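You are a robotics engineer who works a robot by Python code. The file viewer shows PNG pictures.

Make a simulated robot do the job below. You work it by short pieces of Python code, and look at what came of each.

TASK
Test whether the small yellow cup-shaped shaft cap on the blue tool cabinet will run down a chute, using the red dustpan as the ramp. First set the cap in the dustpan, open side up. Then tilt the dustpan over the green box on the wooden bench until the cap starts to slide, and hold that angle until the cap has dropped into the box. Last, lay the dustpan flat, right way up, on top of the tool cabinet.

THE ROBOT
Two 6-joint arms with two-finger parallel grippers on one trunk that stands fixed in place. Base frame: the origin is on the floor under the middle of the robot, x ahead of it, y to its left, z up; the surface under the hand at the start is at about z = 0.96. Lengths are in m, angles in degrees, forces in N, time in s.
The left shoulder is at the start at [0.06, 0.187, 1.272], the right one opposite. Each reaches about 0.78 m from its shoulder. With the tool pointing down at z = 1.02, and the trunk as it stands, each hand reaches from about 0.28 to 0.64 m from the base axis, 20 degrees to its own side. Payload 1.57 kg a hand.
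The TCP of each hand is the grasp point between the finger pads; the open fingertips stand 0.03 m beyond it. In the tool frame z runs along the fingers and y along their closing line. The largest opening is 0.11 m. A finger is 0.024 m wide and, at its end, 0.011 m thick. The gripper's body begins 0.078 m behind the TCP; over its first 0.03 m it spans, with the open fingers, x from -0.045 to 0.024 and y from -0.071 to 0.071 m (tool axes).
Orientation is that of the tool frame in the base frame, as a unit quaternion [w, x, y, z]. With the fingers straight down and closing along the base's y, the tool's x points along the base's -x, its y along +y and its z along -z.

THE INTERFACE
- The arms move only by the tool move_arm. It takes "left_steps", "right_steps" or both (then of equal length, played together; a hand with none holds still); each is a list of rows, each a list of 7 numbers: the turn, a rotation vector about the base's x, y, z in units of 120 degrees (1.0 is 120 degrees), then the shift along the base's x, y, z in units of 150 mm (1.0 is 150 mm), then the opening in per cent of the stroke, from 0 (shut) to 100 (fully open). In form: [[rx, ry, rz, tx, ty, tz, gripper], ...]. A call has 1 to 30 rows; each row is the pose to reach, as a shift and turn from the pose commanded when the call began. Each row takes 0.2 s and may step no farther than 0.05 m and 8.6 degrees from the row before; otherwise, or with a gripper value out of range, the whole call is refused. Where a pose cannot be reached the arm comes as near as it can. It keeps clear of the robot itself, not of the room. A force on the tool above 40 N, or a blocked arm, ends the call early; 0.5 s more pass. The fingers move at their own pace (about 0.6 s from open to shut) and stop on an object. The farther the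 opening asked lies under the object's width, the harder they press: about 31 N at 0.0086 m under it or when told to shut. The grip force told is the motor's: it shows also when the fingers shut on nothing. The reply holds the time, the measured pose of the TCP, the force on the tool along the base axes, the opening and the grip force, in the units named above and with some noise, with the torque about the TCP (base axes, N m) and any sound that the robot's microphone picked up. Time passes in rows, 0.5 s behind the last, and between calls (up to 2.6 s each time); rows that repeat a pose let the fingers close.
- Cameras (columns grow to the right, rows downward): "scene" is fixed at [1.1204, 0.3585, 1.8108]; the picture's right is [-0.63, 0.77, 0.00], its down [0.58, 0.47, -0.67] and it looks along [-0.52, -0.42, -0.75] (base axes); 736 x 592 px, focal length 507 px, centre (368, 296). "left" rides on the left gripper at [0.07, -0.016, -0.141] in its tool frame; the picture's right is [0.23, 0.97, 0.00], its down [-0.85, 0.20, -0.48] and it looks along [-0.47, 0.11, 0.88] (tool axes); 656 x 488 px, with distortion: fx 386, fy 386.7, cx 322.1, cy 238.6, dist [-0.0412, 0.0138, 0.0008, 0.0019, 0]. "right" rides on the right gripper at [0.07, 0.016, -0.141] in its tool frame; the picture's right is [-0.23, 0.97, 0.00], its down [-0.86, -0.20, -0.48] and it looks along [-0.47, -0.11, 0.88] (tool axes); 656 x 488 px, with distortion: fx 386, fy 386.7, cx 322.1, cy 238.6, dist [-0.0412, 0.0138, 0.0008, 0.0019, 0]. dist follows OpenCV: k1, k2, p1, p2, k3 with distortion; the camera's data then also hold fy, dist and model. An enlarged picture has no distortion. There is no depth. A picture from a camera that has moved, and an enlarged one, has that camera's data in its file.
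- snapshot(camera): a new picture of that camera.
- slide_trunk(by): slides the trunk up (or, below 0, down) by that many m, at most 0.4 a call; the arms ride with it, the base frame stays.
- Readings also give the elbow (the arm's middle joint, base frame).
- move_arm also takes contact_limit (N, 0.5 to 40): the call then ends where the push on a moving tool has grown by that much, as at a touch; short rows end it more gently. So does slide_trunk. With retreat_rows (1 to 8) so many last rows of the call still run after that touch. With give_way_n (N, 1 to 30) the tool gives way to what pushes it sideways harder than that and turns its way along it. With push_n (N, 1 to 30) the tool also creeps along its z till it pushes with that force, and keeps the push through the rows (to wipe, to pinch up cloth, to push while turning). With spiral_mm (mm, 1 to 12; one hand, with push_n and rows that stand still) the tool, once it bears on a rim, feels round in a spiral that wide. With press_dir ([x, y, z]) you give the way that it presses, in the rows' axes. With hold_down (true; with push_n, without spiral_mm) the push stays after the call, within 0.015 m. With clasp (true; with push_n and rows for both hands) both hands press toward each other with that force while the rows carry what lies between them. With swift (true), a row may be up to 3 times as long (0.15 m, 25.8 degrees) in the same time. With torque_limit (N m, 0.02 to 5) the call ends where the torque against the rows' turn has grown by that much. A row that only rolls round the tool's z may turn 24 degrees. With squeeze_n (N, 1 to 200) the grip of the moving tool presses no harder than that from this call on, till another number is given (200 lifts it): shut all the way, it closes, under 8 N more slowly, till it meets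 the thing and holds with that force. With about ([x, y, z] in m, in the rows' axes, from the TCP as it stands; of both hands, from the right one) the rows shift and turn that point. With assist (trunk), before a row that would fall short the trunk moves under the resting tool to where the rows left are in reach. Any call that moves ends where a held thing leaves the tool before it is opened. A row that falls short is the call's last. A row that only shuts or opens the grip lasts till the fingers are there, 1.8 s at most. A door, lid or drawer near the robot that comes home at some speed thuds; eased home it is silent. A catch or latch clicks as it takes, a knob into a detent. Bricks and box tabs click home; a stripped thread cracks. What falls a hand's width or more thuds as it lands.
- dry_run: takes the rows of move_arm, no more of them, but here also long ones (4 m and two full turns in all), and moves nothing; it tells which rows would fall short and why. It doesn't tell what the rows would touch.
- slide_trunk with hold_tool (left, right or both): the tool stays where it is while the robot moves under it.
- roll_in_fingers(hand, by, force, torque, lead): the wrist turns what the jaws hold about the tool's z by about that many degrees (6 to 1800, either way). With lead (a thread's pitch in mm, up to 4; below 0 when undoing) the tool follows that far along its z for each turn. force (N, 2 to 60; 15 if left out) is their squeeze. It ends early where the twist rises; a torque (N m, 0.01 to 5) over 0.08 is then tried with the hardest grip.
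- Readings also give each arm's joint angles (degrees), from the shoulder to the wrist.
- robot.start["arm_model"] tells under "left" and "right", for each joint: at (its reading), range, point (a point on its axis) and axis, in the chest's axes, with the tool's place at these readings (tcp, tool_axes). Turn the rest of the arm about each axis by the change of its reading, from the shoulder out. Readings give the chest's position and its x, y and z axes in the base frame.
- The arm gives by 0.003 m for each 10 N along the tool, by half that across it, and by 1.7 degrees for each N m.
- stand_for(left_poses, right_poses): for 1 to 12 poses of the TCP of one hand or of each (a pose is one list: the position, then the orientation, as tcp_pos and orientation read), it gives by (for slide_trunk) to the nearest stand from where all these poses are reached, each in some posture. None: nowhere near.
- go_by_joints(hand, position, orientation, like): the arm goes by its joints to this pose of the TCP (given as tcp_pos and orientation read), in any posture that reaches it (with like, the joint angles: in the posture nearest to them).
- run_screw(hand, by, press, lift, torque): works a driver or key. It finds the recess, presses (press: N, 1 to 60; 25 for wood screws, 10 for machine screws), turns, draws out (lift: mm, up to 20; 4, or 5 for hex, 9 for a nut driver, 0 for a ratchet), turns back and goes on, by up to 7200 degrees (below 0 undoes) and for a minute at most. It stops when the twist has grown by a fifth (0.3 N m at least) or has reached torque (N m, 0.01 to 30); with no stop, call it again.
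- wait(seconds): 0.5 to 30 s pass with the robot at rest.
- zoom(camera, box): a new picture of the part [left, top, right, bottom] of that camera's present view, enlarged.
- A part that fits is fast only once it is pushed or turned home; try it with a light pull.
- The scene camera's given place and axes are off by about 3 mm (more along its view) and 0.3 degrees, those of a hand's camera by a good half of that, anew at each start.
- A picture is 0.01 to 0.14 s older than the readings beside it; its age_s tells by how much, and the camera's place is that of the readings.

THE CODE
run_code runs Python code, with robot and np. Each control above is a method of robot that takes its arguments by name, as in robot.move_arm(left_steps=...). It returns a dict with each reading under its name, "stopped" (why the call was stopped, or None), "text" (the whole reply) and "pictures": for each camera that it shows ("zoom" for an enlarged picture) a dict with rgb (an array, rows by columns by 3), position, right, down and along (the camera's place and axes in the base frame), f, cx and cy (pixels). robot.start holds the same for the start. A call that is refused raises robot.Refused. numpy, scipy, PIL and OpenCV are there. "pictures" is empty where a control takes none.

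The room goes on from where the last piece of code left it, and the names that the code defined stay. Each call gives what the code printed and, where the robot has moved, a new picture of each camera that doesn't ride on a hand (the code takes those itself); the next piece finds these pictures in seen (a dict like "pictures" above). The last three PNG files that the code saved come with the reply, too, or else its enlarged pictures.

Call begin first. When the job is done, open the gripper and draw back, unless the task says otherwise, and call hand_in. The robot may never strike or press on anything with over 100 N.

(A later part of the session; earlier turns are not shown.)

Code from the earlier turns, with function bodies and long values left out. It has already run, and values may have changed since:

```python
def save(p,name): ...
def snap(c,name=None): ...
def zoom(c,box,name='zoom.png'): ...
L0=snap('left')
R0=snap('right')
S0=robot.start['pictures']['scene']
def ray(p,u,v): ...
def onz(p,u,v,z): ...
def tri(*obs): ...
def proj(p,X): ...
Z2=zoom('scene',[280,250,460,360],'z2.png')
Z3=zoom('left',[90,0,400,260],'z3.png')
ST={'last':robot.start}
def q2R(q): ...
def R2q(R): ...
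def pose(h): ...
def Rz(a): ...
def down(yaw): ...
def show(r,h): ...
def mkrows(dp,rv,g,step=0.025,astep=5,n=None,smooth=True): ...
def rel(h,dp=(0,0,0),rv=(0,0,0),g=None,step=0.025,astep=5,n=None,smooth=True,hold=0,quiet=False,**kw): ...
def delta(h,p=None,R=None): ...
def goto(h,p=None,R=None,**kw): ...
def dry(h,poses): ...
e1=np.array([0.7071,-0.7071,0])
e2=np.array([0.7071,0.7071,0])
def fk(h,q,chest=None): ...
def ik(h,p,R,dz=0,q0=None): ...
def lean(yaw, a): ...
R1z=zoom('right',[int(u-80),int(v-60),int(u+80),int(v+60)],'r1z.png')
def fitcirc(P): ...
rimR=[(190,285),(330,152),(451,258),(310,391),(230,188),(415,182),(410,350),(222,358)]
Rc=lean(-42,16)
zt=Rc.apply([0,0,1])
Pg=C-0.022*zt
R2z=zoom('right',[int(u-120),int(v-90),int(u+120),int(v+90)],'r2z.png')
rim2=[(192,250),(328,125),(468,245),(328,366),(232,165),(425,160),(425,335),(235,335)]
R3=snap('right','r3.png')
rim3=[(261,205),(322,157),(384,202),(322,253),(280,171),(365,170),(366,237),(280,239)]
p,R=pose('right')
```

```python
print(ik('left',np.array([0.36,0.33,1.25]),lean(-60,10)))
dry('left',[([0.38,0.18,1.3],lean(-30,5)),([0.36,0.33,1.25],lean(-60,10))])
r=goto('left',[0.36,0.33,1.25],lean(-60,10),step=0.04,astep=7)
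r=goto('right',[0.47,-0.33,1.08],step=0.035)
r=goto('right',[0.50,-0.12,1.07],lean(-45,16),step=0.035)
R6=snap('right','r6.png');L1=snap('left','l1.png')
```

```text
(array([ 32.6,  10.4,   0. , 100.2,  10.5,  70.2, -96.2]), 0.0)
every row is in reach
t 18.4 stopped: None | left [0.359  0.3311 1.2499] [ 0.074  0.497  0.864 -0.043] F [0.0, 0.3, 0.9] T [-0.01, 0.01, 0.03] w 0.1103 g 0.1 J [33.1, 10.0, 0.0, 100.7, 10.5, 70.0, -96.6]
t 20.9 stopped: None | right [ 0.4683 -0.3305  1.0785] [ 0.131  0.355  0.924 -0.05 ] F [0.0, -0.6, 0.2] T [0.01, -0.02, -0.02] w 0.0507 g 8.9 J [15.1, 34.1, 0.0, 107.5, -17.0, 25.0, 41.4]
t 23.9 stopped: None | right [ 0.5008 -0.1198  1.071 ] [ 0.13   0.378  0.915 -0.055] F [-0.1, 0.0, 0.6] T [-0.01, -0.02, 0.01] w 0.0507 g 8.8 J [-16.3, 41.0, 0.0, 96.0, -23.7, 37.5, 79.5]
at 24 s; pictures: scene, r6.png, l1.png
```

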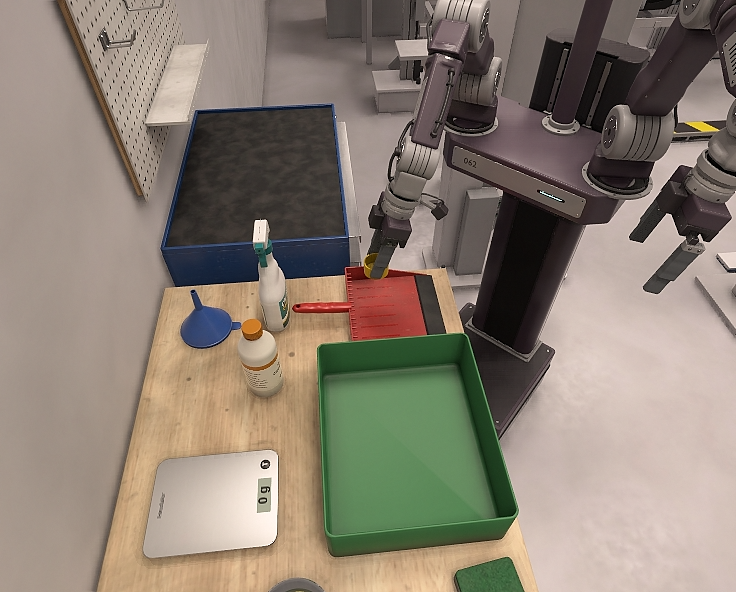

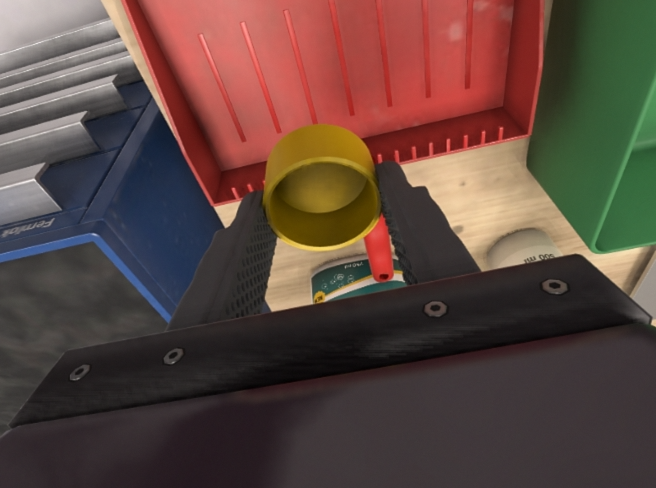

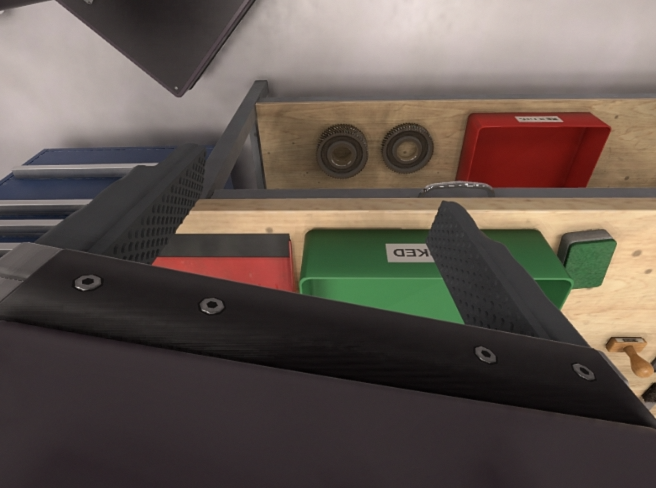

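```python
print(ik('left',np.array([0.42,0.26,1.17]),lean(-70,38),q0=ST['last']['left_joint angles']))
r=goto('left',[0.42,0.26,1.17],lean(-70,38),step=0.04,astep=7)
L2=snap('left','l2.png')
R6z=zoom('right',[150,0,560,305],'r6z.png')
a=proj(L2,[0.52,-0.1,0.92]);print(a)
L2z=zoom('left',[int(a[0]-130),int(a[1]-110),int(a[0]+130),int(a[1]+85)],'l2z.png')
```

```text
(array([  34.6,   28.7,    0. ,  103.5,   40.8,   65.4, -128. ]), 0.0)
t 26.3 stopped: None | left [0.4211 0.2594 1.1703] [ 0.267  0.545  0.773 -0.186] F [0.3, -0.2, -0.6] T [0.0, -0.01, 0.0] w 0.1103 g 0.0 J [34.5, 28.4, 0.0, 104.0, 41.1, 65.3, -128.6]
[283.4424 176.1376]
at 26 s; pictures: scene, l2.png, r6z.png, l2z.png
```

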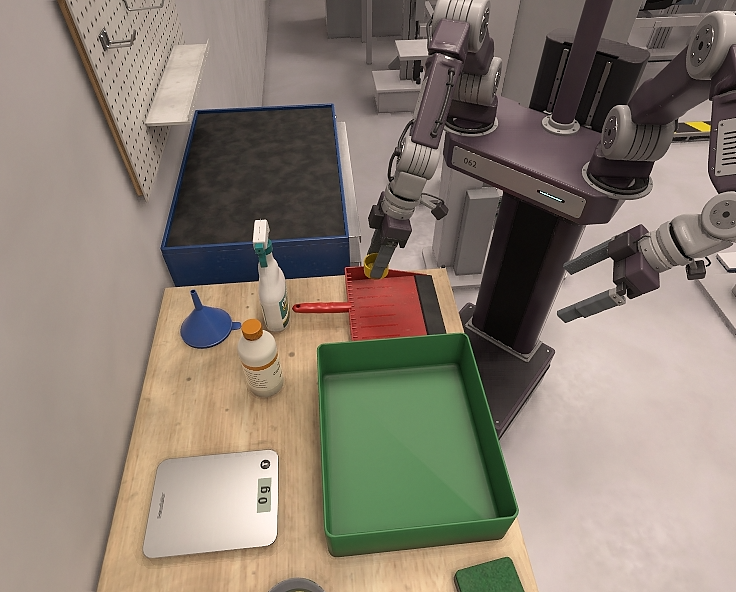

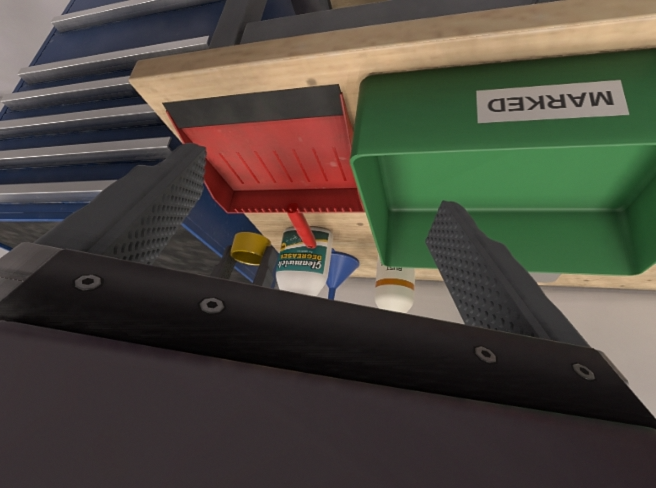

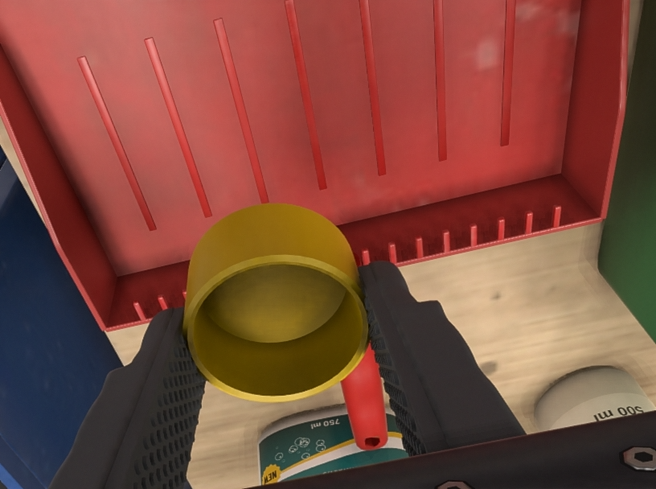

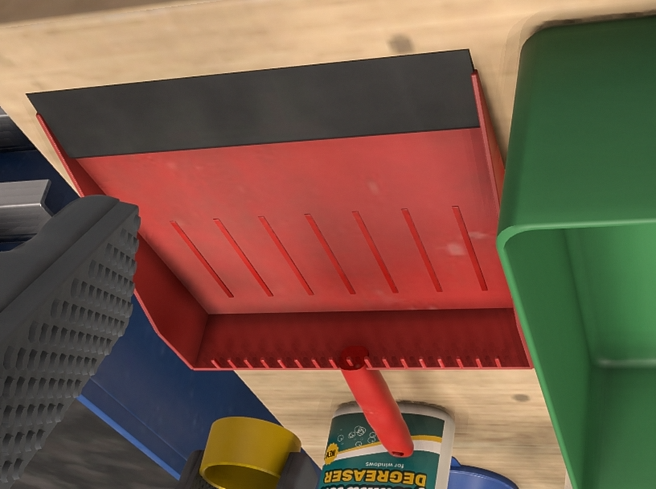

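```python
def be(X): X=np.array(X); return np.array([X@e1,X@e2,X[2]])
def T(n,*o):
    X,e=tri(*o); print(n,X,'bench',be(X),e); return X
ribL=[(232,296),(271,295),(311,294),(353,293),(396,292),(440,291),(485,290)]
ribR=[(153,230),(208,216),(265,202),(323,189),(382,175),(443,160),(505,145)]
rib3=[(174,207),(201,241),(227,273),(None),(275,334),(297,362),(319,390)]
for i in range(7):
    o=[(L2z,*ribL[i]),(R6z,*ribR[i])]+([(Z3,*rib3[i])] if rib3[i] else [])
    T('rib%d back'%(i+1),*o)
T('rib1 front',(L2z,173,222),(R6z,82,58),(Z3,259,146))
T('back top R',(L2z,192,369),(R6z,105,330),(Z3,95,198))
T('back top L',(L2z,533,368),(R6z,605,219),(Z3,309,453))
T('back floor R',(L2z,208,314),(R6z,117,276))
T('lip R',(L2z,26,94),(Z3,351,15),(R0,602,57))
T('lip L',(L2z,470,49),(Z3,525,306))
T('lip inner R',(L2z,75,158),(Z3,299,57))
T('lip inner L',(L2z,480,127),(Z3,479,334))
T('hole',(L2z,401,452),(R6z,373,441))
T('hole w scene',(L2z,401,452),(R6z,373,441),(Z2,74,300))
T('root',(L2z,353,357),(Z2,291,298))
T('box corner rim',(L2,353,157),(L0,364,176))
T('box corner rim',(L2,353,157),(S0,468,335))
T('box corner2 rim',(L2,383,266),(R6,594,251),(S0,318,346))
```

```text
rib1 back [ 0.4847 -0.197   0.9027] bench [0.4821 0.2034 0.9027] [0.0012, 0.0016, 0.0013]
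rib2 back [ 0.5058 -0.1753  0.9031] bench [0.4816 0.2337 0.9031] [0.0013, 0.0014, 0.0013]
rib3 back [ 0.5268 -0.1535  0.9035] bench [0.481  0.264  0.9035] [0.0013, 0.0014, 0.0013]
rib4 back [ 0.549  -0.1345  0.9017] bench [0.4833 0.2931 0.9017] [0.0009, 0.0009]
rib5 back [ 0.57   -0.1111  0.9032] bench [0.4816 0.3244 0.9032] [0.0011, 0.0015, 0.0014]
rib6 back [ 0.5913 -0.0899  0.9032] bench [0.4817 0.3545 0.9032] [0.0009, 0.0011, 0.0009]
rib7 back [ 0.6126 -0.0683  0.9035] bench [0.4815 0.3849 0.9035] [0.001, 0.001, 0.0012]
rib1 front [ 0.4251 -0.1365  0.9035] bench [0.3971 0.2041 0.9035] [0.0014, 0.0015, 0.0017]
back top R [ 0.4791 -0.2348  0.9484] bench [0.5048 0.1727 0.9484] [0.0019, 0.0017, 0.0009]
back top L [ 0.6517 -0.0631  0.9477] bench [0.5054 0.4162 0.9477] [0.001, 0.0011, 0.0007]
back floor R [ 0.4796 -0.2363  0.901 ] bench [0.5062 0.172  0.901 ] [0.0011, 0.0011]
lip R [ 0.3281 -0.0813  0.9001] bench [0.2895 0.1745 0.9001] [0.0022, 0.0003, 0.0023]
lip L [0.4998 0.0896 0.8987] bench [0.29   0.4168 0.8987] [0.0008, 0.0008]
lip inner R [ 0.3602 -0.1123  0.9043] bench [0.3341 0.1753 0.9043] [0.0011, 0.0011]
lip inner L [0.5285 0.0571 0.9062] bench [0.3333 0.4141 0.9062] [0.0018, 0.0018]
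hole [ 0.6485 -0.2321  0.9567] bench [0.6227 0.2944 0.9567] [0.0006, 0.0006]
hole w scene [ 0.6484 -0.2298  0.9561] bench [0.621  0.296  0.9561] [0.0017, 0.0024, 0.0038]
root [ 0.5627 -0.1466  0.939 ] bench [0.5016 0.2942 0.939 ] [0.0018, 0.0018]
box corner rim [0.5041 0.1045 0.9968] bench [0.2826 0.4303 0.9968] [0.0157, 0.0157]
box corner rim [0.5156 0.1202 1.0068] bench [0.2795 0.4496 1.0068] [0.0047, 0.0047]
box corner2 rim [ 0.7233 -0.093   1.0065] bench [0.5771 0.4457 1.0065] [0.0058, 0.0016, 0.0051]
at 26 s; pictures: none, as the robot has not moved
```

```python
La=zoom('left',[310,75,370,135],'la.png')
Lb=zoom('left',[155,90,215,150],'lb.png')
Sa=zoom('scene',[395,262,455,310],'sa.png')
```

```text
at 26 s; pictures: la.png, lb.png, sa.png
```

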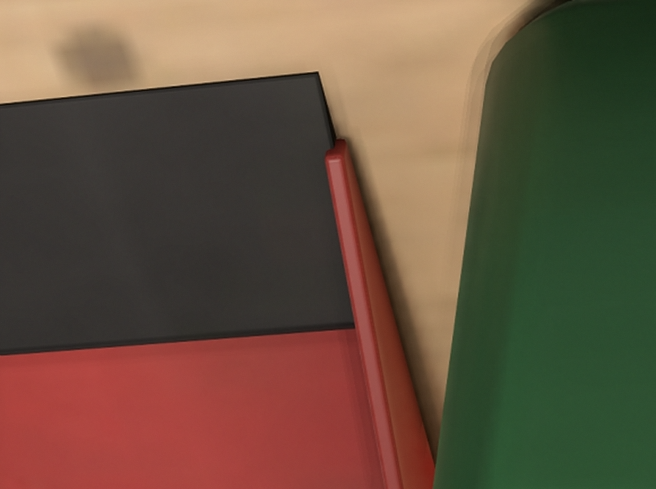

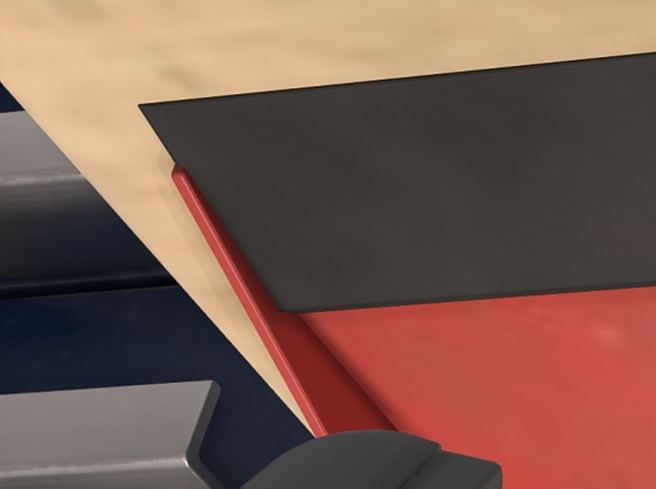

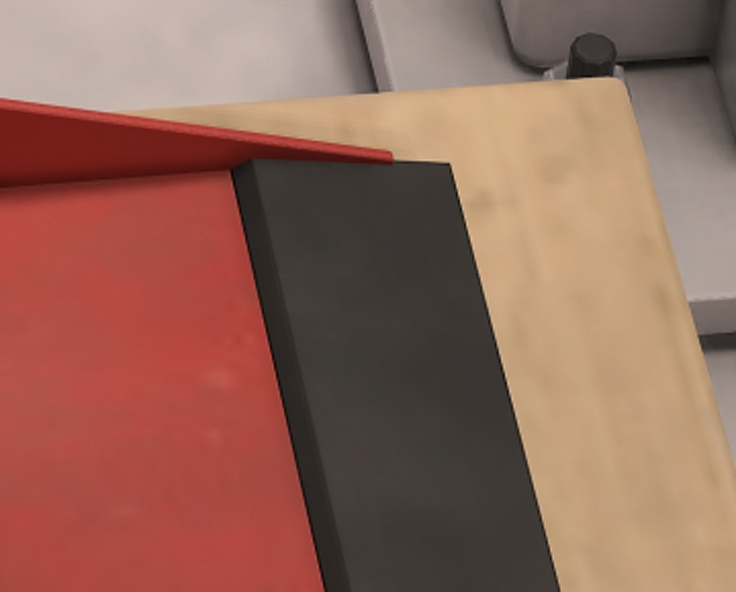

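```python
def B(a,b,z): return a*e1+b*e2+np.array([0,0,z])
Rp=lean(-45,16)
print(ik('right',B(0.3266,0.294,0.95),Rp,q0=ST['last']['right_joint angles']))
def meas(h,n=4):
    P=[];F=[]
    for i in range(n):
        r=robot.wait(seconds=0.5);ST['last']=r;P.append(r[h+'_tcp_pos']);F.append(r[h+'_wrist_force'])
    return np.mean(P,0),np.mean(F,0)
r=goto('right',B(0.3266,0.294,0.975),Rp,step=0.03)
r=goto('right',B(0.3266,0.294,0.958),Rp,step=0.008,contact_limit=2.5)
P,F0=meas('right');print(be(P),F0)
r=rel('right',[0,0,-0.016],n=26,smooth=False,contact_limit=2)
P,F=meas('right');print(be(P),F-F0)
R7=snap('right','r7.png')
a=proj(L2,B(0.33,0.294,0.915));Lc=zoom('left',[int(a[0]-50),int(a[1]-38),int(a[0]+50),int(a[1]+38)],'lc.png')
a=proj(S0,B(0.33,0.294,0.915));Sc=zoom('scene',[int(a[0]-50),int(a[1]-40),int(a[0]+50),int(a[1]+40)],'sc.png')
```

```text
(array([-32.5,  57.2,   0. ,  98.2, -37.8,  25.9, 111.9]), 0.0)
t 28.3 stopped: None | right [ 0.4387 -0.0235  0.9744] [ 0.127  0.379  0.915 -0.052] F [0.8, 0.1, -0.2] T [-0.01, 0.06, -0.03] w 0.0507 g 9.4 J [-32.3, 52.8, 0.0, 100.5, -35.2, 27.4, 108.9]
t 29.5 stopped: None | right [ 0.4387 -0.0222  0.9566] [ 0.127  0.379  0.915 -0.052] F [0.1, 0.0, -1.1] T [0.03, -0.01, 0.0] w 0.0507 g 9.4 J [-32.5, 55.7, 0.0, 99.3, -37.0, 26.1, 111.1]
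[0.326  0.2947 0.9569] [ 0.05   0.025 -0.075]
t 34.5 stopped: stopped in row 12 (right hand): the force on the tool changed by as much as was asked; the commanded pose now lies on the row's line, as far along as the tool got | right [ 0.4398 -0.0228  0.9505] [ 0.127  0.38   0.915 -0.052] F [-0.4, -0.2, 2.6] T [-0.04, -0.02, -0.01] w 0.0507 g 9.3 J [-32.4, 56.8, 0.0, 98.8, -37.9, 25.6, 112.0]
[0.327  0.2952 0.9507] [-0.05 -0.15  0.15]
at 37 s; pictures: scene, r7.png, lc.png, sc.png
```

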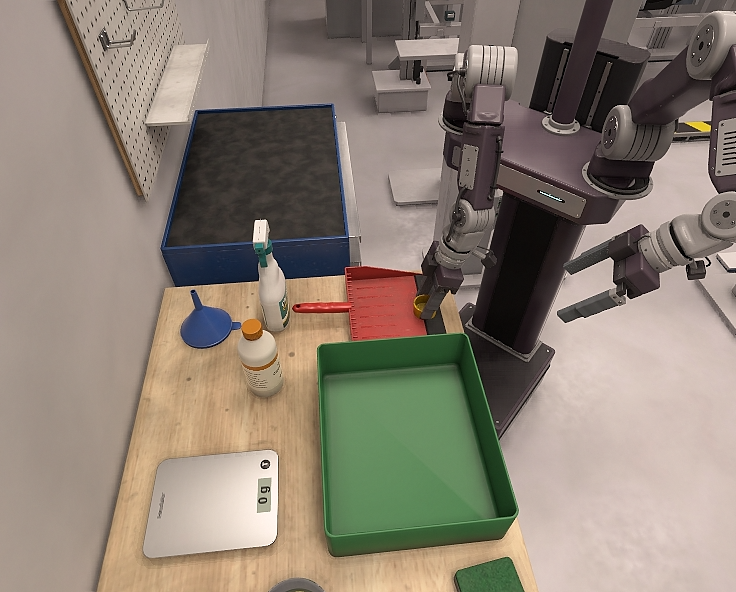

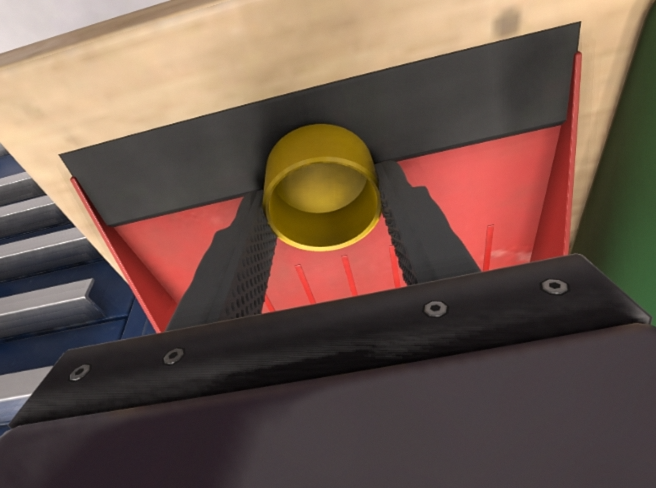

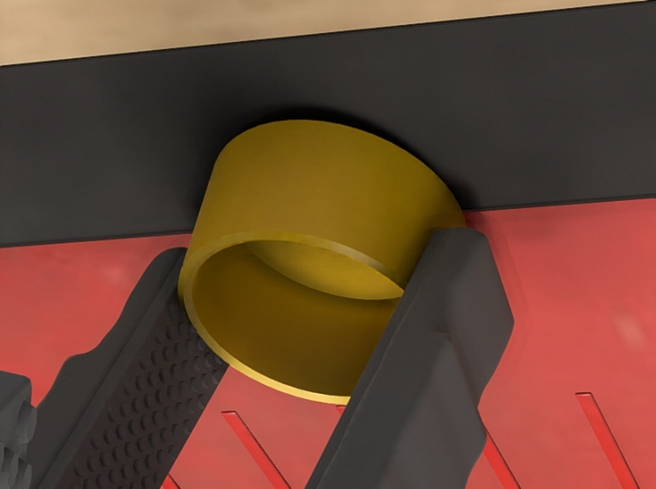

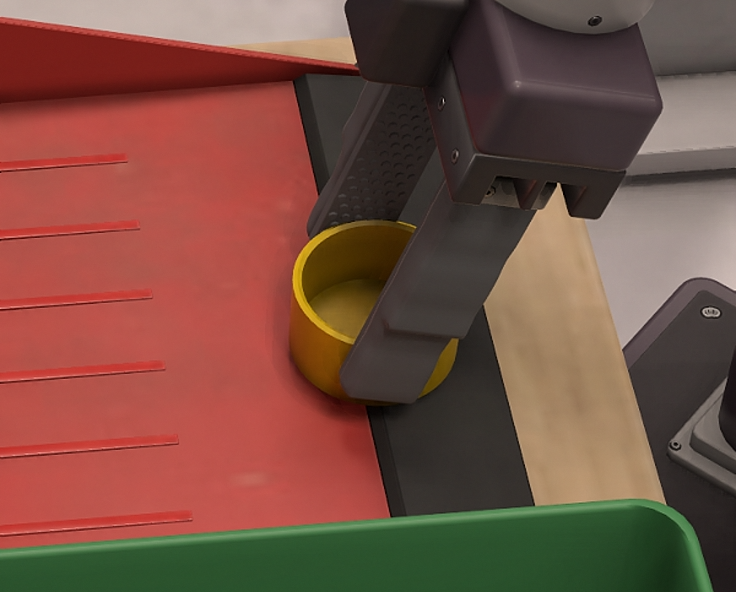

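```python
for a in (0.3635,0.45):
    r=rel('right',[0,0,0.006],n=2,quiet=True)
    r=goto('right',B(a,0.294,0.956),Rp,step=0.02,quiet=True)
    P,F0=meas('right',2)
    r=rel('right',[0,0,-0.014],n=23,smooth=False,contact_limit=2)
    P,F=meas('right');print(a,be(P),F-F0)
R8=snap('right','r8.png')
```

```text
t 43.5 stopped: stopped in row 17 (right hand): the force on the tool changed by as much as was asked; the commanded pose now lies on the row's line, as far along as the tool got | right [ 0.4655 -0.0486  0.9486] [ 0.13   0.379  0.915 -0.053] F [-0.6, -0.5, 0.5] T [-0.01, -0.02, -0.01] w 0.0507 g 9.4 J [-27.5, 58.3, 0.0, 95.6, -37.7, 25.8, 106.7]
0.3635 [0.3635 0.2946 0.9488] [-0.5    0.1   -0.325]
t 52.3 stopped: stopped in row 14 (right hand): the force on the tool changed by as much as was asked; the commanded pose now lies on the row's line, as far along as the tool got | right [ 0.5269 -0.1097  0.948 ] [ 0.13   0.379  0.915 -0.053] F [0.1, 0.0, -0.2] T [0.01, -0.01, -0.05] w 0.0507 g 9.6 J [-16.7, 62.7, 0.0, 84.0, -30.6, 28.9, 88.2]
0.45 [0.4501 0.2951 0.9482] [ 0.3  -0.7  -0.35]
at 54 s; pictures: scene, r8.png
```

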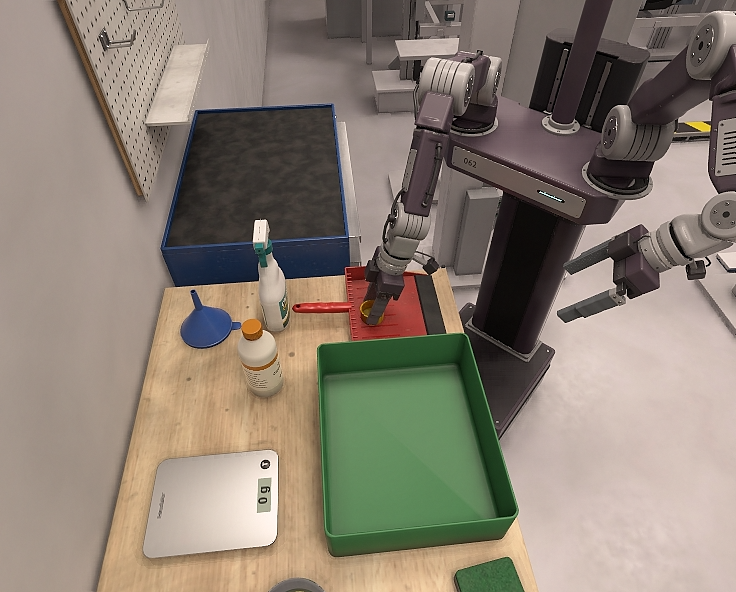

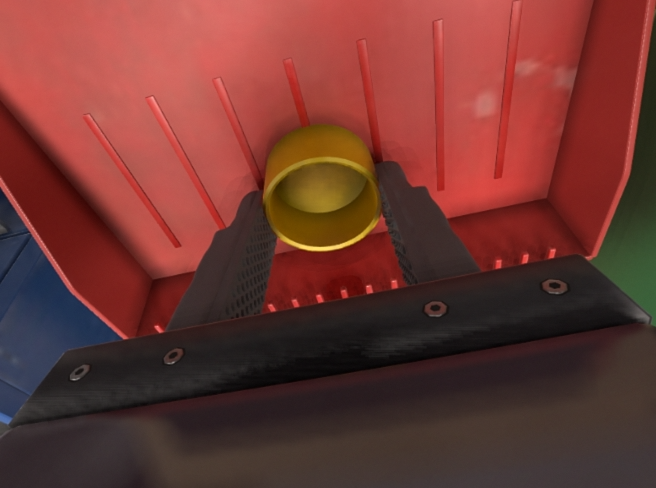

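```python
r=rel('right',[0,0,0.005],n=2,quiet=True,squeeze_n=16)
prof=[]
for a in (0.366,0.360,0.357,0.354,0.351,0.347):
    r=goto('right',B(a,0.294,0.9535),Rp,step=0.02,quiet=True)
    r=rel('right',[0,0,-0.008],n=27,smooth=False,contact_limit=2,quiet=True)
    s=r['stopped'];P,F=meas('right',3);print(a,be(P),be(F),s[:20] if s else s,r['right_gripper_width'])
    prof.append(be(P))
    r=rel('right',[0,0,0.004],n=2,quiet=True)
R8=snap('right','r8.png')
```

```text
0.366 [0.3648 0.2939 0.9478] [ 0.2357  0.2828 -0.5667] stopped in row 25 (r 0.0504
0.36 [0.3606 0.2952 0.9478] [0.4478 0.6364 1.4   ] stopped in row 17 (r 0.0504
0.357 [0.3548 0.2942 0.9498] [ 0.0471  0.4714 -0.2667] stopped in row 14 (r 0.0504
0.354 [0.3536 0.2948 0.9507] [ 0.3064 -0.0236 -0.3   ] stopped in row 12 (r 0.0504
0.351 [0.3507 0.2954 0.9521] [0.1886 0.2828 0.0333] stopped in row 12 (r 0.0504
0.347 [0.3467 0.2955 0.9512] [ 0.33   -0.33    1.5667] stopped in row 12 (r 0.0504
at 95 s; pictures: scene, r8.png
```

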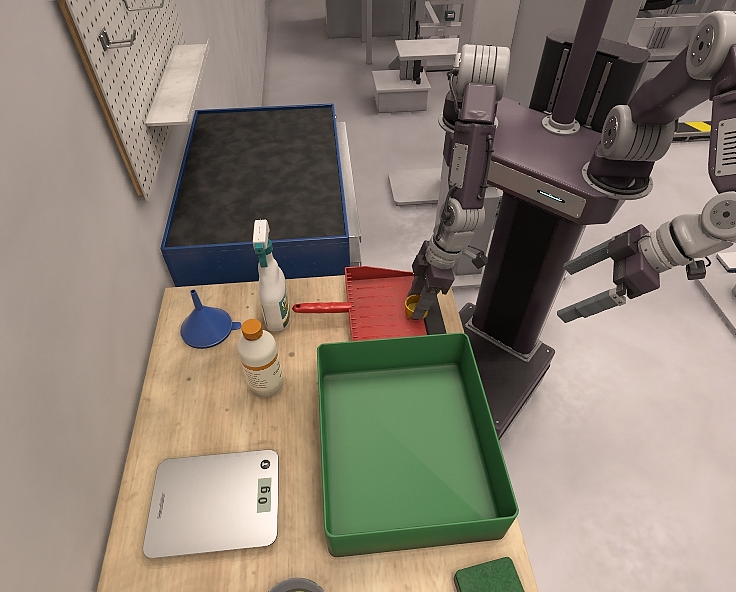

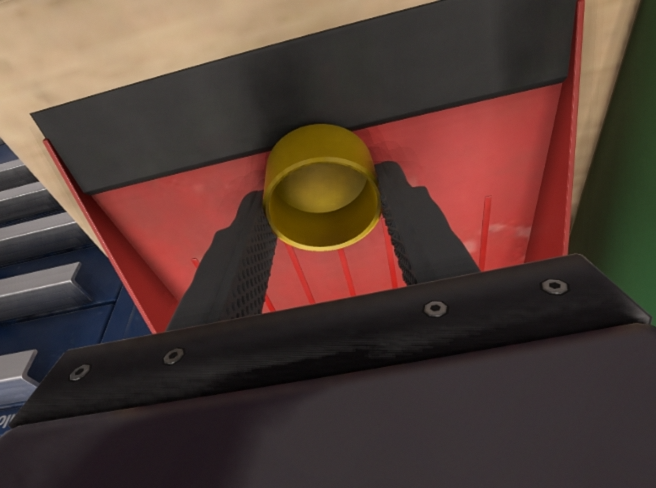

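```python
r=rel('right',[0,0,0.001],n=2,quiet=True,squeeze_n=22)
r=goto('right',B(0.43,0.294,0.954),Rp,step=0.02,quiet=True)
P,F0=meas('right',4);F0=be(F0);print(F0)
r=rel('right',[0,0,-0.009],n=20,smooth=False,contact_limit=2,quiet=True)
r=rel('right',[0,0,-0.002],n=3,hold=2)
def drag(seq):
    out=[]
    for s in seq:
        r=rel('right',e2*s,n=4,smooth=False,hold=1,quiet=True)
        F=be(r['right_wrist_force'])-F0; out.append((s,*F)); print(s,F,be(r['right_tcp_pos']),r['stopped'])
    return np.array(out)
o=drag([0.003,-0.006,0.006,-0.006,0.006,-0.006,0.006,-0.003])
print(r['text'])
r=rel('right',[0,0,0.007],n=3)
R8=snap('right','r8.png')
```

```text
[-0.0707 -0.2121 -0.25  ]
t 104.9 stopped: None | right [ 0.5117 -0.0969  0.9462] [ 0.128  0.38   0.915 -0.052] F [-1.1, -1.5, 8.1] T [-0.02, 0.04, 0.02] w 0.0504 g 18.0 J [-18.7, 61.6, 0.0, 87.0, -31.5, 27.7, 91.3]
0.003 [-0.2828 -0.9899  3.25  ] [0.4298 0.296  0.9468] None
-0.006 [-1.2021  1.2021  6.15  ] [0.4302 0.2923 0.9454] None
0.006 [ 1.0606 -0.7778  4.15  ] [0.4308 0.2965 0.9473] None
-0.006 [1.697  1.8385 7.05  ] [0.4301 0.2917 0.9471] None
0.006 [-0.4243 -1.4142  6.55  ] [0.4308 0.2959 0.947 ] None
-0.006 [0.3536 1.7677 6.25  ] [0.43   0.2911 0.9474] None
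0.006 [ 0.2121 -0.9192  6.25  ] [0.4301 0.2953 0.9479] None
-0.003 [-0.1414  0.4243  4.25  ] [0.4289 0.2954 0.9469] None
clock: 104.9
left_tcp_pos: [0.4207, 0.2593, 1.1703]
left_orientation: [0.269, 0.544, 0.773, -0.186]
left_wrist_force: [0.1, 0.0, 0.4]
left_mean force: [0.26, -0.06, 0.3]
left_wrist_torque: [0.03, -0.05, -0.01]
left_gripper_width: 0.1103
left_grip_force: 0.1
left_joint angles: [34.5, 28.6, 0.0, 103.9, 41.1, 65.3, -128.5]
left_elbow: [0.1966, 0.2811, 1.5058]
right_tcp_pos: [0.5117, -0.0969, 0.9462]
right_orientation: [0.128, 0.38, 0.915, -0.052]
right_wrist_force: [-1.1, -1.5, 8.1]
right_mean force: [-0.52, -0.93, 6.33]
right_wrist_torque: [-0.02, 0.04, 0.02]
right_gripper_width: 0.0504
right_grip_force: 18.0
right_joint angles: [-18.7, 61.6, 0.0, 87.0, -31.5, 27.7, 91.3]
right_elbow: [0.3168, -0.102, 1.3786]
right joints allow a turn about the tool's z of: [80.0, -260.0]
trunk travel left (down, up): [-0.8, 0.19]
chest position: [0.0007, 0.0021, 1.271]
chest axes: [[1.0, -0.0001, -0.0006], [0.0001, 1.0, -0.0008], [0.0006, 0.0008, 1.0]]
t 115.1 stopped: None | right [ 0.5124 -0.0965  0.9532] [ 0.127  0.378  0.915 -0.052] F [0.6, 0.6, 0.2] T [-0.01, 0.04, -0.01] w 0.0504 g 18.5 J [-18.7, 60.5, 0.0, 87.7, -31.2, 28.0, 90.9]
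at 115 s; pictures: scene, r8.png
```

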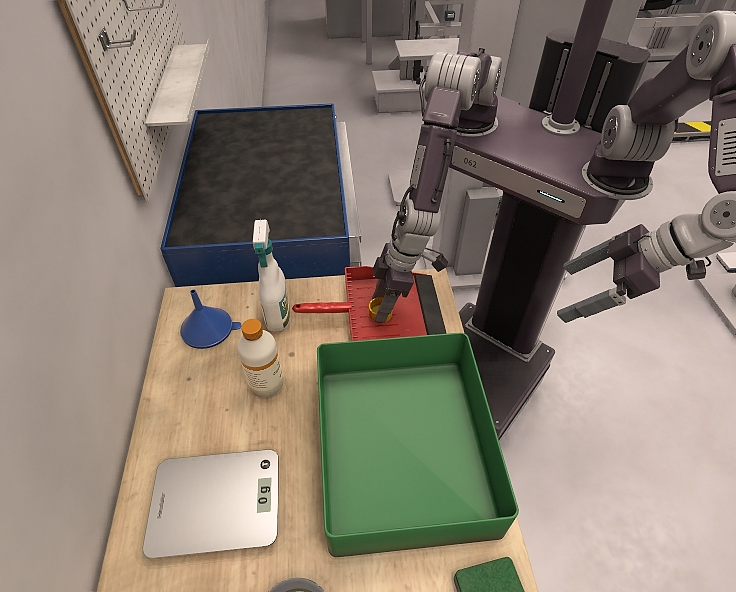

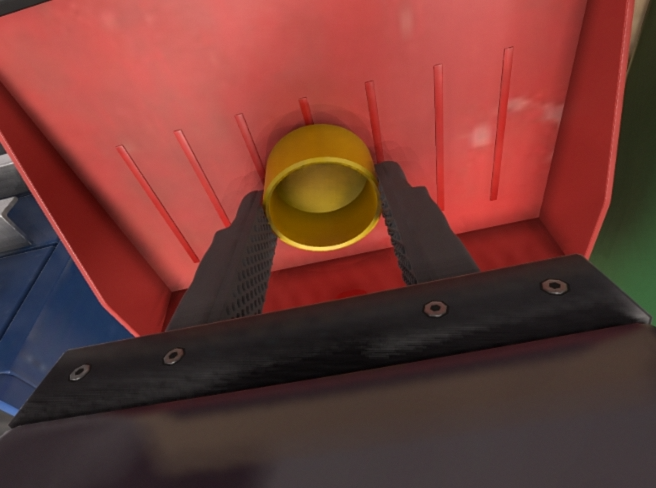

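```python
r=robot.wait(seconds=2);ST['last']=r;F0=be(r['right_mean force']);print(F0)
r=rel('right',[0,0,-0.009],n=20,smooth=False,contact_limit=2,quiet=True)
r=rel('right',[0,0,-0.0025],n=3,hold=2)
def drag(seq):
    out=[]
    for s in seq:
        r=rel('right',e2*s,n=5,smooth=False,hold=1,quiet=True)
        F=be(r['right_mean force'])-F0; out.append((s,*F)); print(s,F,round(np.hypot(F[0],F[1])/F[2],3),be(r['right_tcp_pos']),r['stopped'])
    return np.array(out)
o=drag([0.006,-0.012,0.012,-0.012,0.012,-0.012,0.012,-0.012,0.006])
r=rel('right',[0,0,0.007],n=3)
R9=snap('right','r9.png')
```

```text
[-0.0707  0.     -0.15  ]
t 121.3 stopped: None | right [ 0.5121 -0.097   0.9462] [ 0.127  0.378  0.915 -0.052] F [-0.7, -1.3, 5.0] T [-0.02, 0.06, -0.02] w 0.0504 g 18.3 J [-18.7, 61.5, 0.0, 87.3, -31.7, 27.6, 91.5]
Traceback (most recent call last):
  File "code20", line 10, in <module>
    o=drag([0.006,-0.012,0.012,-0.012,0.012,-0.012,0.012,-0.012,0.006])
  File "code20", line 8, in drag
    F=be(r['right_mean force'])-F0; out.append((s,*F)); print(s,F,round(np.hypot(F[0],F[1])/F[2],3),be(r['right_tcp_pos']),r['stopped'])
         ~^^^^^^^^^^^^^^^^^^^^
KeyError: 'right_mean force'
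at 123 s; pictures: scene
```

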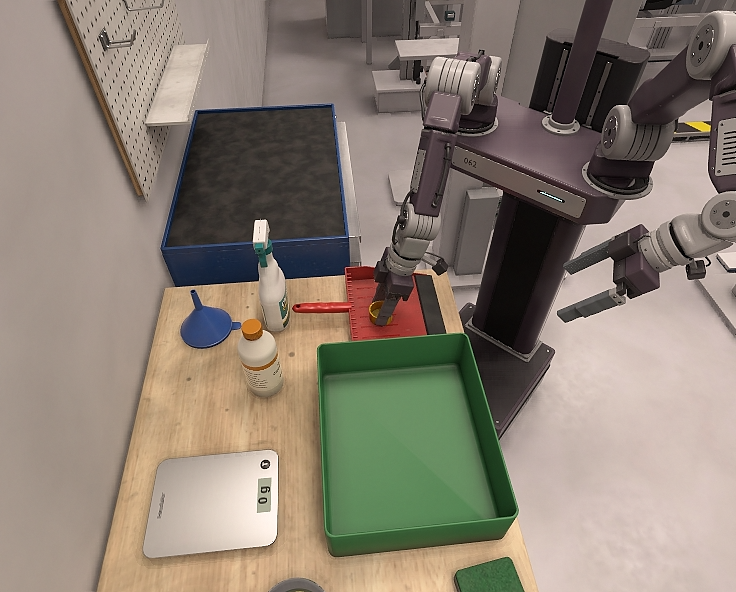

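```python
def drag(seq):
    out=[]
    for s in seq:
        r=rel('right',e2*s,n=4,smooth=False,hold=2,quiet=True)
        F=be(r['right_mean force'])-F0; out.append((s,*F)); print(s,F,round(np.hypot(F[0],F[1])/F[2],3),be(r['right_wrist_force']),be(r['right_tcp_pos']),r['stopped'])
    return np.array(out)
o=drag([-0.012,0.012,-0.012,0.012,-0.012,0.012,-0.012,0.006])
r=rel('right',[0,0,0.007],n=3)
R9=snap('right','r9.png')
```

```text
-0.012 [0.3465 1.9445 6.25  ] 0.316 [-0.1414  1.9799  6.8   ] [0.4297 0.2889 0.946 ] None
0.012 [ 0.0849 -1.2586  4.39  ] 0.287 [-0.5657 -1.8385  4.3   ] [0.4294 0.298  0.9466] None
-0.012 [-0.1556  1.5415  7.1   ] 0.218 [-0.4243  2.1213  5.9   ] [0.4297 0.2884 0.9471] None
0.012 [ 0.8202 -1.9799  6.95  ] 0.308 [ 0.     -2.2627  7.1   ] [0.43   0.2997 0.9474] None
-0.012 [0.1273 1.8385 6.58  ] 0.28 [-0.7071  2.687   6.5   ] [0.4297 0.2897 0.9468] None
0.012 [ 0.1414 -1.3859  4.65  ] 0.3 [ 0.3536 -1.2021  5.1   ] [0.4311 0.2989 0.9467] None
-0.012 [-0.0424  1.4566  4.59  ] 0.317 [0.2121 1.9092 4.1   ] [0.4307 0.2877 0.9478] None
0.006 [ 0.4313 -2.1001  7.92  ] 0.271 [ 0.0707 -2.4748  7.3   ] [0.4306 0.2917 0.9473] None
t 134.2 stopped: None | right [ 0.5109 -0.0966  0.9516] [ 0.128  0.379  0.915 -0.051] F [-0.1, 0.5, -0.3] T [-0.01, -0.02, 0.02] w 0.0504 g 18.4 J [-18.7, 60.6, 0.0, 88.0, -31.5, 27.7, 91.3]
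at 134 s; pictures: scene, r9.png
```

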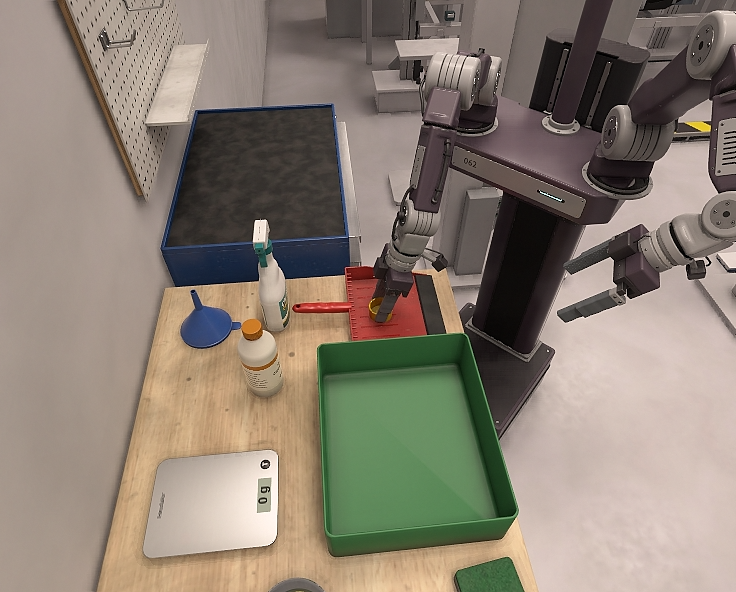

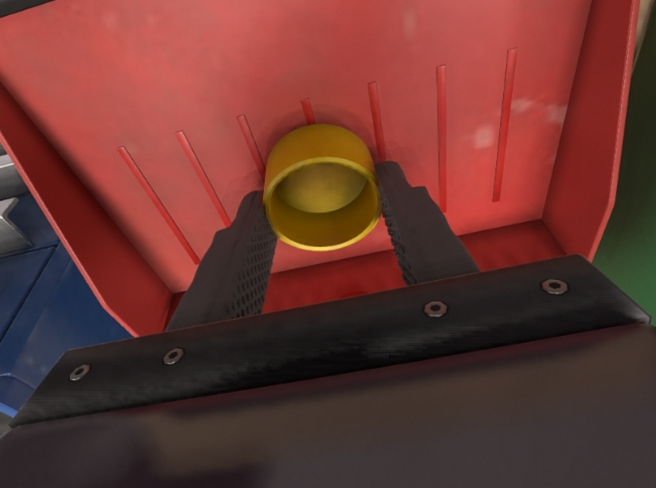

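```python
r=rel('right',[0,0,0.005],n=2,quiet=True)
r=goto('right',B(0.3266,0.294,0.957),Rp,step=0.02,quiet=True)
r=robot.wait(seconds=2);ST['last']=r;F0=be(r['right_mean force']);print(F0)
r=rel('right',[0,0,-0.009],n=20,smooth=False,contact_limit=2,quiet=True)
r=rel('right',[0,0,-0.0018],n=3,hold=2)
o=drag([0.004,-0.008,0.008,-0.008,0.008,-0.004])
r=rel('right',[0,0,0.008],n=3)
R9=snap('right','r9.png')
```

```text
[ 0.0495 -0.3748 -0.09  ]
t 144.2 stopped: None | right [ 0.4394 -0.0215  0.9511] [ 0.13   0.379  0.915 -0.054] F [0.3, -0.8, 4.6] T [-0.06, -0.05, -0.02] w 0.0504 g 17.7 J [-32.6, 56.9, 0.0, 98.8, -38.5, 25.7, 112.8]
0.004 [ 0.6788 -1.1455  5.51  ] 0.242 [ 0.1414 -1.8385  4.9   ] [0.3259 0.2969 0.9494] None
-0.008 [-0.0707  1.796   5.03  ] 0.357 [0.7071 1.5556 4.8   ] [0.3264 0.2917 0.9499] None
0.008 [ 0.2828 -0.9051  5.19  ] 0.183 [ 0.8485 -1.697   4.6   ] [0.3264 0.2983 0.9505] None
-0.008 [0.6859 1.5485 4.7   ] 0.36 [0.1414 0.9899 4.1   ] [0.3258 0.2914 0.951 ] None
0.008 [-0.0354 -0.6859  5.66  ] 0.121 [ 1.1314 -1.2728  5.2   ] [0.3276 0.2985 0.9508] None
-0.004 [-0.792   1.7536  4.43  ] 0.434 [-0.3535  0.9192  4.2   ] [0.3271 0.2966 0.9505] None
t 153.1 stopped: None | right [ 0.4392 -0.0237  0.958 ] [ 0.128  0.379  0.915 -0.054] F [1.1, 0.3, 0.7] T [-0.02, 0.03, 0.01] w 0.0504 g 18.3 J [-32.4, 55.7, 0.0, 99.3, -37.4, 26.2, 111.5]
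at 153 s; pictures: scene, r9.png
```

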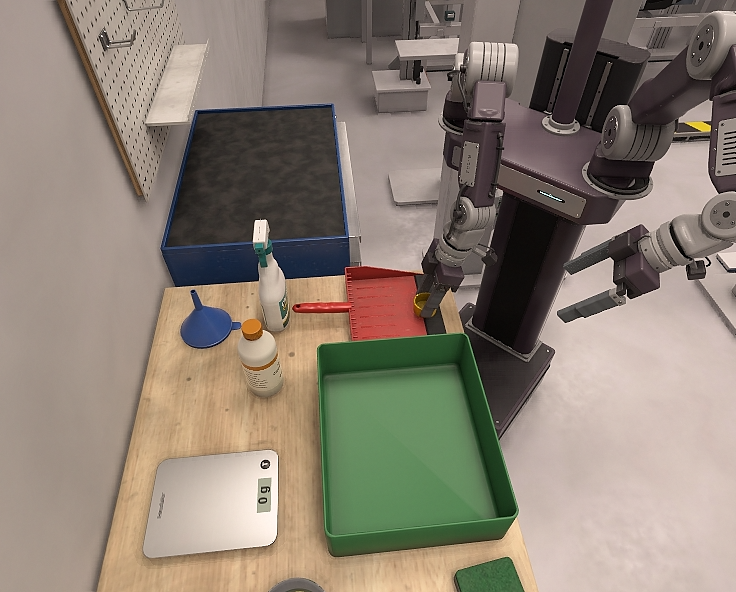

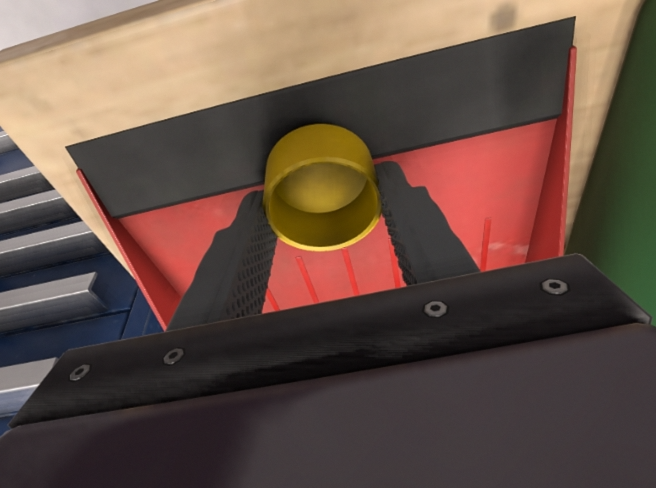

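```python
def sim(th,mu,H,Lr,run,r=0.0255,hc=0.011,dt=5e-5,k=2e5,c=600):
    # vectorised; x along the slope toward the lip, ramp starts at x=0
    th,mu,H,Lr,run=[np.array(a,float) for a in np.broadcast_arrays(th,mu,H,Lr,run)]
    g=9.81;gx=g*np.sin(np.radians(th));gz=-g*np.cos(np.radians(th));a0=gx+mu*gz
    x=np.full(th.shape,-r-0.002);z=np.full(th.shape,hc-2e-5);ph=0*x;vx=np.sqrt(np.maximum(2*a0*run,0));vz=0*x;w=0*x;I=0.4*r*r+0.01**2
    done=np.zeros(th.shape,bool)
    for it in range(int(0.9/dt)):
        cs,sn=np.cos(ph),np.sin(ph);Fx=gx.copy();Fz=gz.copy();Tq=0*x
        def con(px,pz,nx,nz,d):
            nonlocal Fx,Fz,Tq
            rx,rz=px-x,pz-z;ux=vx-w*rz;uz=vz+w*rx;vn=ux*nx+uz*nz;vt=ux*nz-uz*nx
            N=np.where(d>0,np.maximum(k*d-c*vn,0),0);f=-mu*N*np.tanh(vt/0.004)
            fx=N*nx+f*nz;fz=N*nz-f*nx;Fx=Fx+fx;Fz=Fz+fz;Tq=Tq+rx*fz-rz*fx
        for s in (-r,r):
            px=x+s*cs+hc*sn;pz=z+s*sn-hc*cs
            con(px,pz,0,1,np.where(px<0,-pz,-1))
            sl=np.where(px<Lr,H/Lr,-0.14);hh=np.where(px<Lr,px*H/Lr,H-0.14*(px-Lr));nn=np.hypot(sl,1)
            con(px,pz,-sl/nn,1/nn,np.where((px>0)&(px<Lr+0.04),(hh-pz)/nn,-1))
        lx=(Lr-x)*cs+(H-z)*sn;lz=-(Lr-x)*sn+(H-z)*cs
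        con(Lr,H,-sn,cs,np.where(np.abs(lx)<r,lz+hc,-1))
        vx=vx+Fx*dt;vz=vz+Fz*dt;w=w+Tq/I*dt;x=x+vx*dt;z=z+vz*dt;ph=ph+w*dt
        done|=x>Lr+0.02
    return done
ex=np.arange(0.5,9,0.25)
cases=[(mu,H,Lr,run) for mu in (0.28,0.33) for H,Lr in ((0.003,0.006),(0.003,0.004),(0.0035,0.005)) for run in (0.09,0.11)]
A=np.array(cases)[:,:,None]
d=sim(np.degrees(np.arctan(A[:,0]))+ex[None],A[:,0],A[:,1],A[:,2],A[:,3])
for cse,row in zip(cases,d): print(cse,'min excess',ex[row.argmax()] if row.any() else None)
```

```text
(0.28, 0.003, 0.006, 0.09) min excess 2.0
(0.28, 0.003, 0.006, 0.11) min excess 1.75
(0.28, 0.003, 0.004, 0.09) min excess 2.5
(0.28, 0.003, 0.004, 0.11) min excess 2.25
(0.28, 0.0035, 0.005, 0.09) min excess 2.75
(0.28, 0.0035, 0.005, 0.11) min excess 2.5
(0.33, 0.003, 0.006, 0.09) min excess 2.0
(0.33, 0.003, 0.006, 0.11) min excess 1.75
(0.33, 0.003, 0.004, 0.09) min excess 2.75
(0.33, 0.003, 0.004, 0.11) min excess 2.5
(0.33, 0.0035, 0.005, 0.09) min excess 3.0
(0.33, 0.0035, 0.005, 0.11) min excess 2.75
at 153 s; pictures: none, as the robot has not moved
```

```python
r=goto('right',B(0.462,0.294,0.956),Rp,step=0.025,squeeze_n=12)
r=rel('right',[0,0,-0.012],n=20,smooth=False,contact_limit=2)
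r=rel('right',g=58,n=1,hold=2)
r=rel('right',g=70,n=1,hold=1,quiet=True)
r=rel('right',-Rp.apply([0,0,1])*0.07,step=0.02)
R10=snap('right','r10.png')
Sd=zoom('scene',[280,250,460,360],'sd.png')
```

```text
t 155.4 stopped: None | right [ 0.5347 -0.1186  0.9552] [ 0.132  0.379  0.914 -0.052] F [-0.5, -0.6, 0.2] T [-0.01, -0.04, -0.05] w 0.0507 g 13.3 J [-15.2, 62.1, 0.0, 82.9, -29.1, 29.7, 85.0]
t 159.1 stopped: stopped in row 16 (right hand): the force on the tool changed by as much as was asked; the commanded pose now lies on the row's line, as far along as the tool got | right [ 0.5352 -0.1182  0.9476] [ 0.13   0.38   0.914 -0.052] F [0.1, 0.5, 0.1] T [-0.01, 0.0, 0.0] w 0.0507 g 12.5 J [-15.3, 63.4, 0.0, 82.3, -29.7, 29.2, 85.7]
t 160.0 stopped: None | right [ 0.5346 -0.1182  0.9476] [ 0.13   0.379  0.915 -0.053] F [0.9, 0.1, -0.7] T [0.0, 0.0, 0.0] w 0.0638 g 0.1 J [-15.2, 63.3, 0.0, 82.4, -29.7, 29.2, 85.7]
t 162.3 stopped: None | right [ 0.5215 -0.1049  1.0147] [ 0.131  0.378  0.915 -0.053] F [-0.1, 0.3, 0.0] T [-0.06, -0.03, 0.01] w 0.0768 g 0.0 J [-17.4, 51.9, 0.0, 88.8, -26.0, 34.3, 83.4]
at 162 s; pictures: scene, r10.png, sd.png
```

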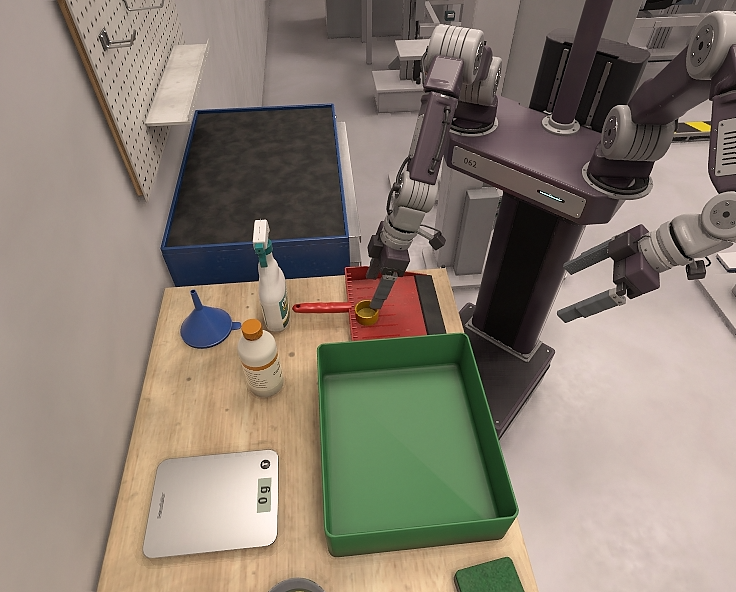

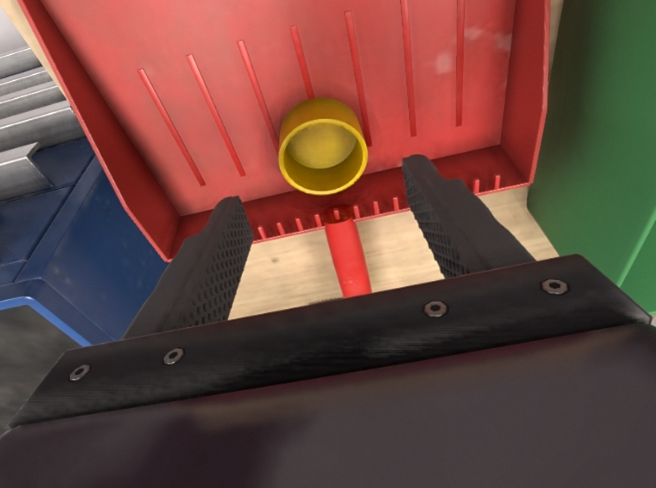

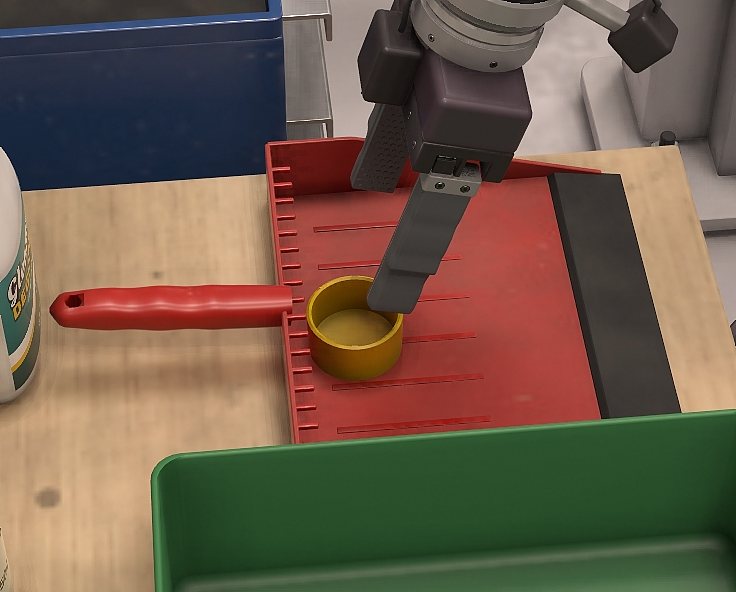

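```python
Sb=zoom('scene',[290,310,560,570],'sb.png')
Lx=zoom('left',[330,50,656,295],'lx.png')
print({k:v for k,v in Lx.items() if k!='rgb'})
```

```text
{'position': array([0.357 , 0.3884, 1.2383]), 'right': array([ 0.8568,  0.4971, -0.1374]), 'down': array([ 0.3124, -0.2884,  0.9051]), 'along': array([ 0.4103, -0.8184, -0.4024]), 'f': 752.6, 'cx': -12.8, 'cy': 377.2, 'age_s': 0.047}
at 162 s; pictures: sb.png, lx.png
```

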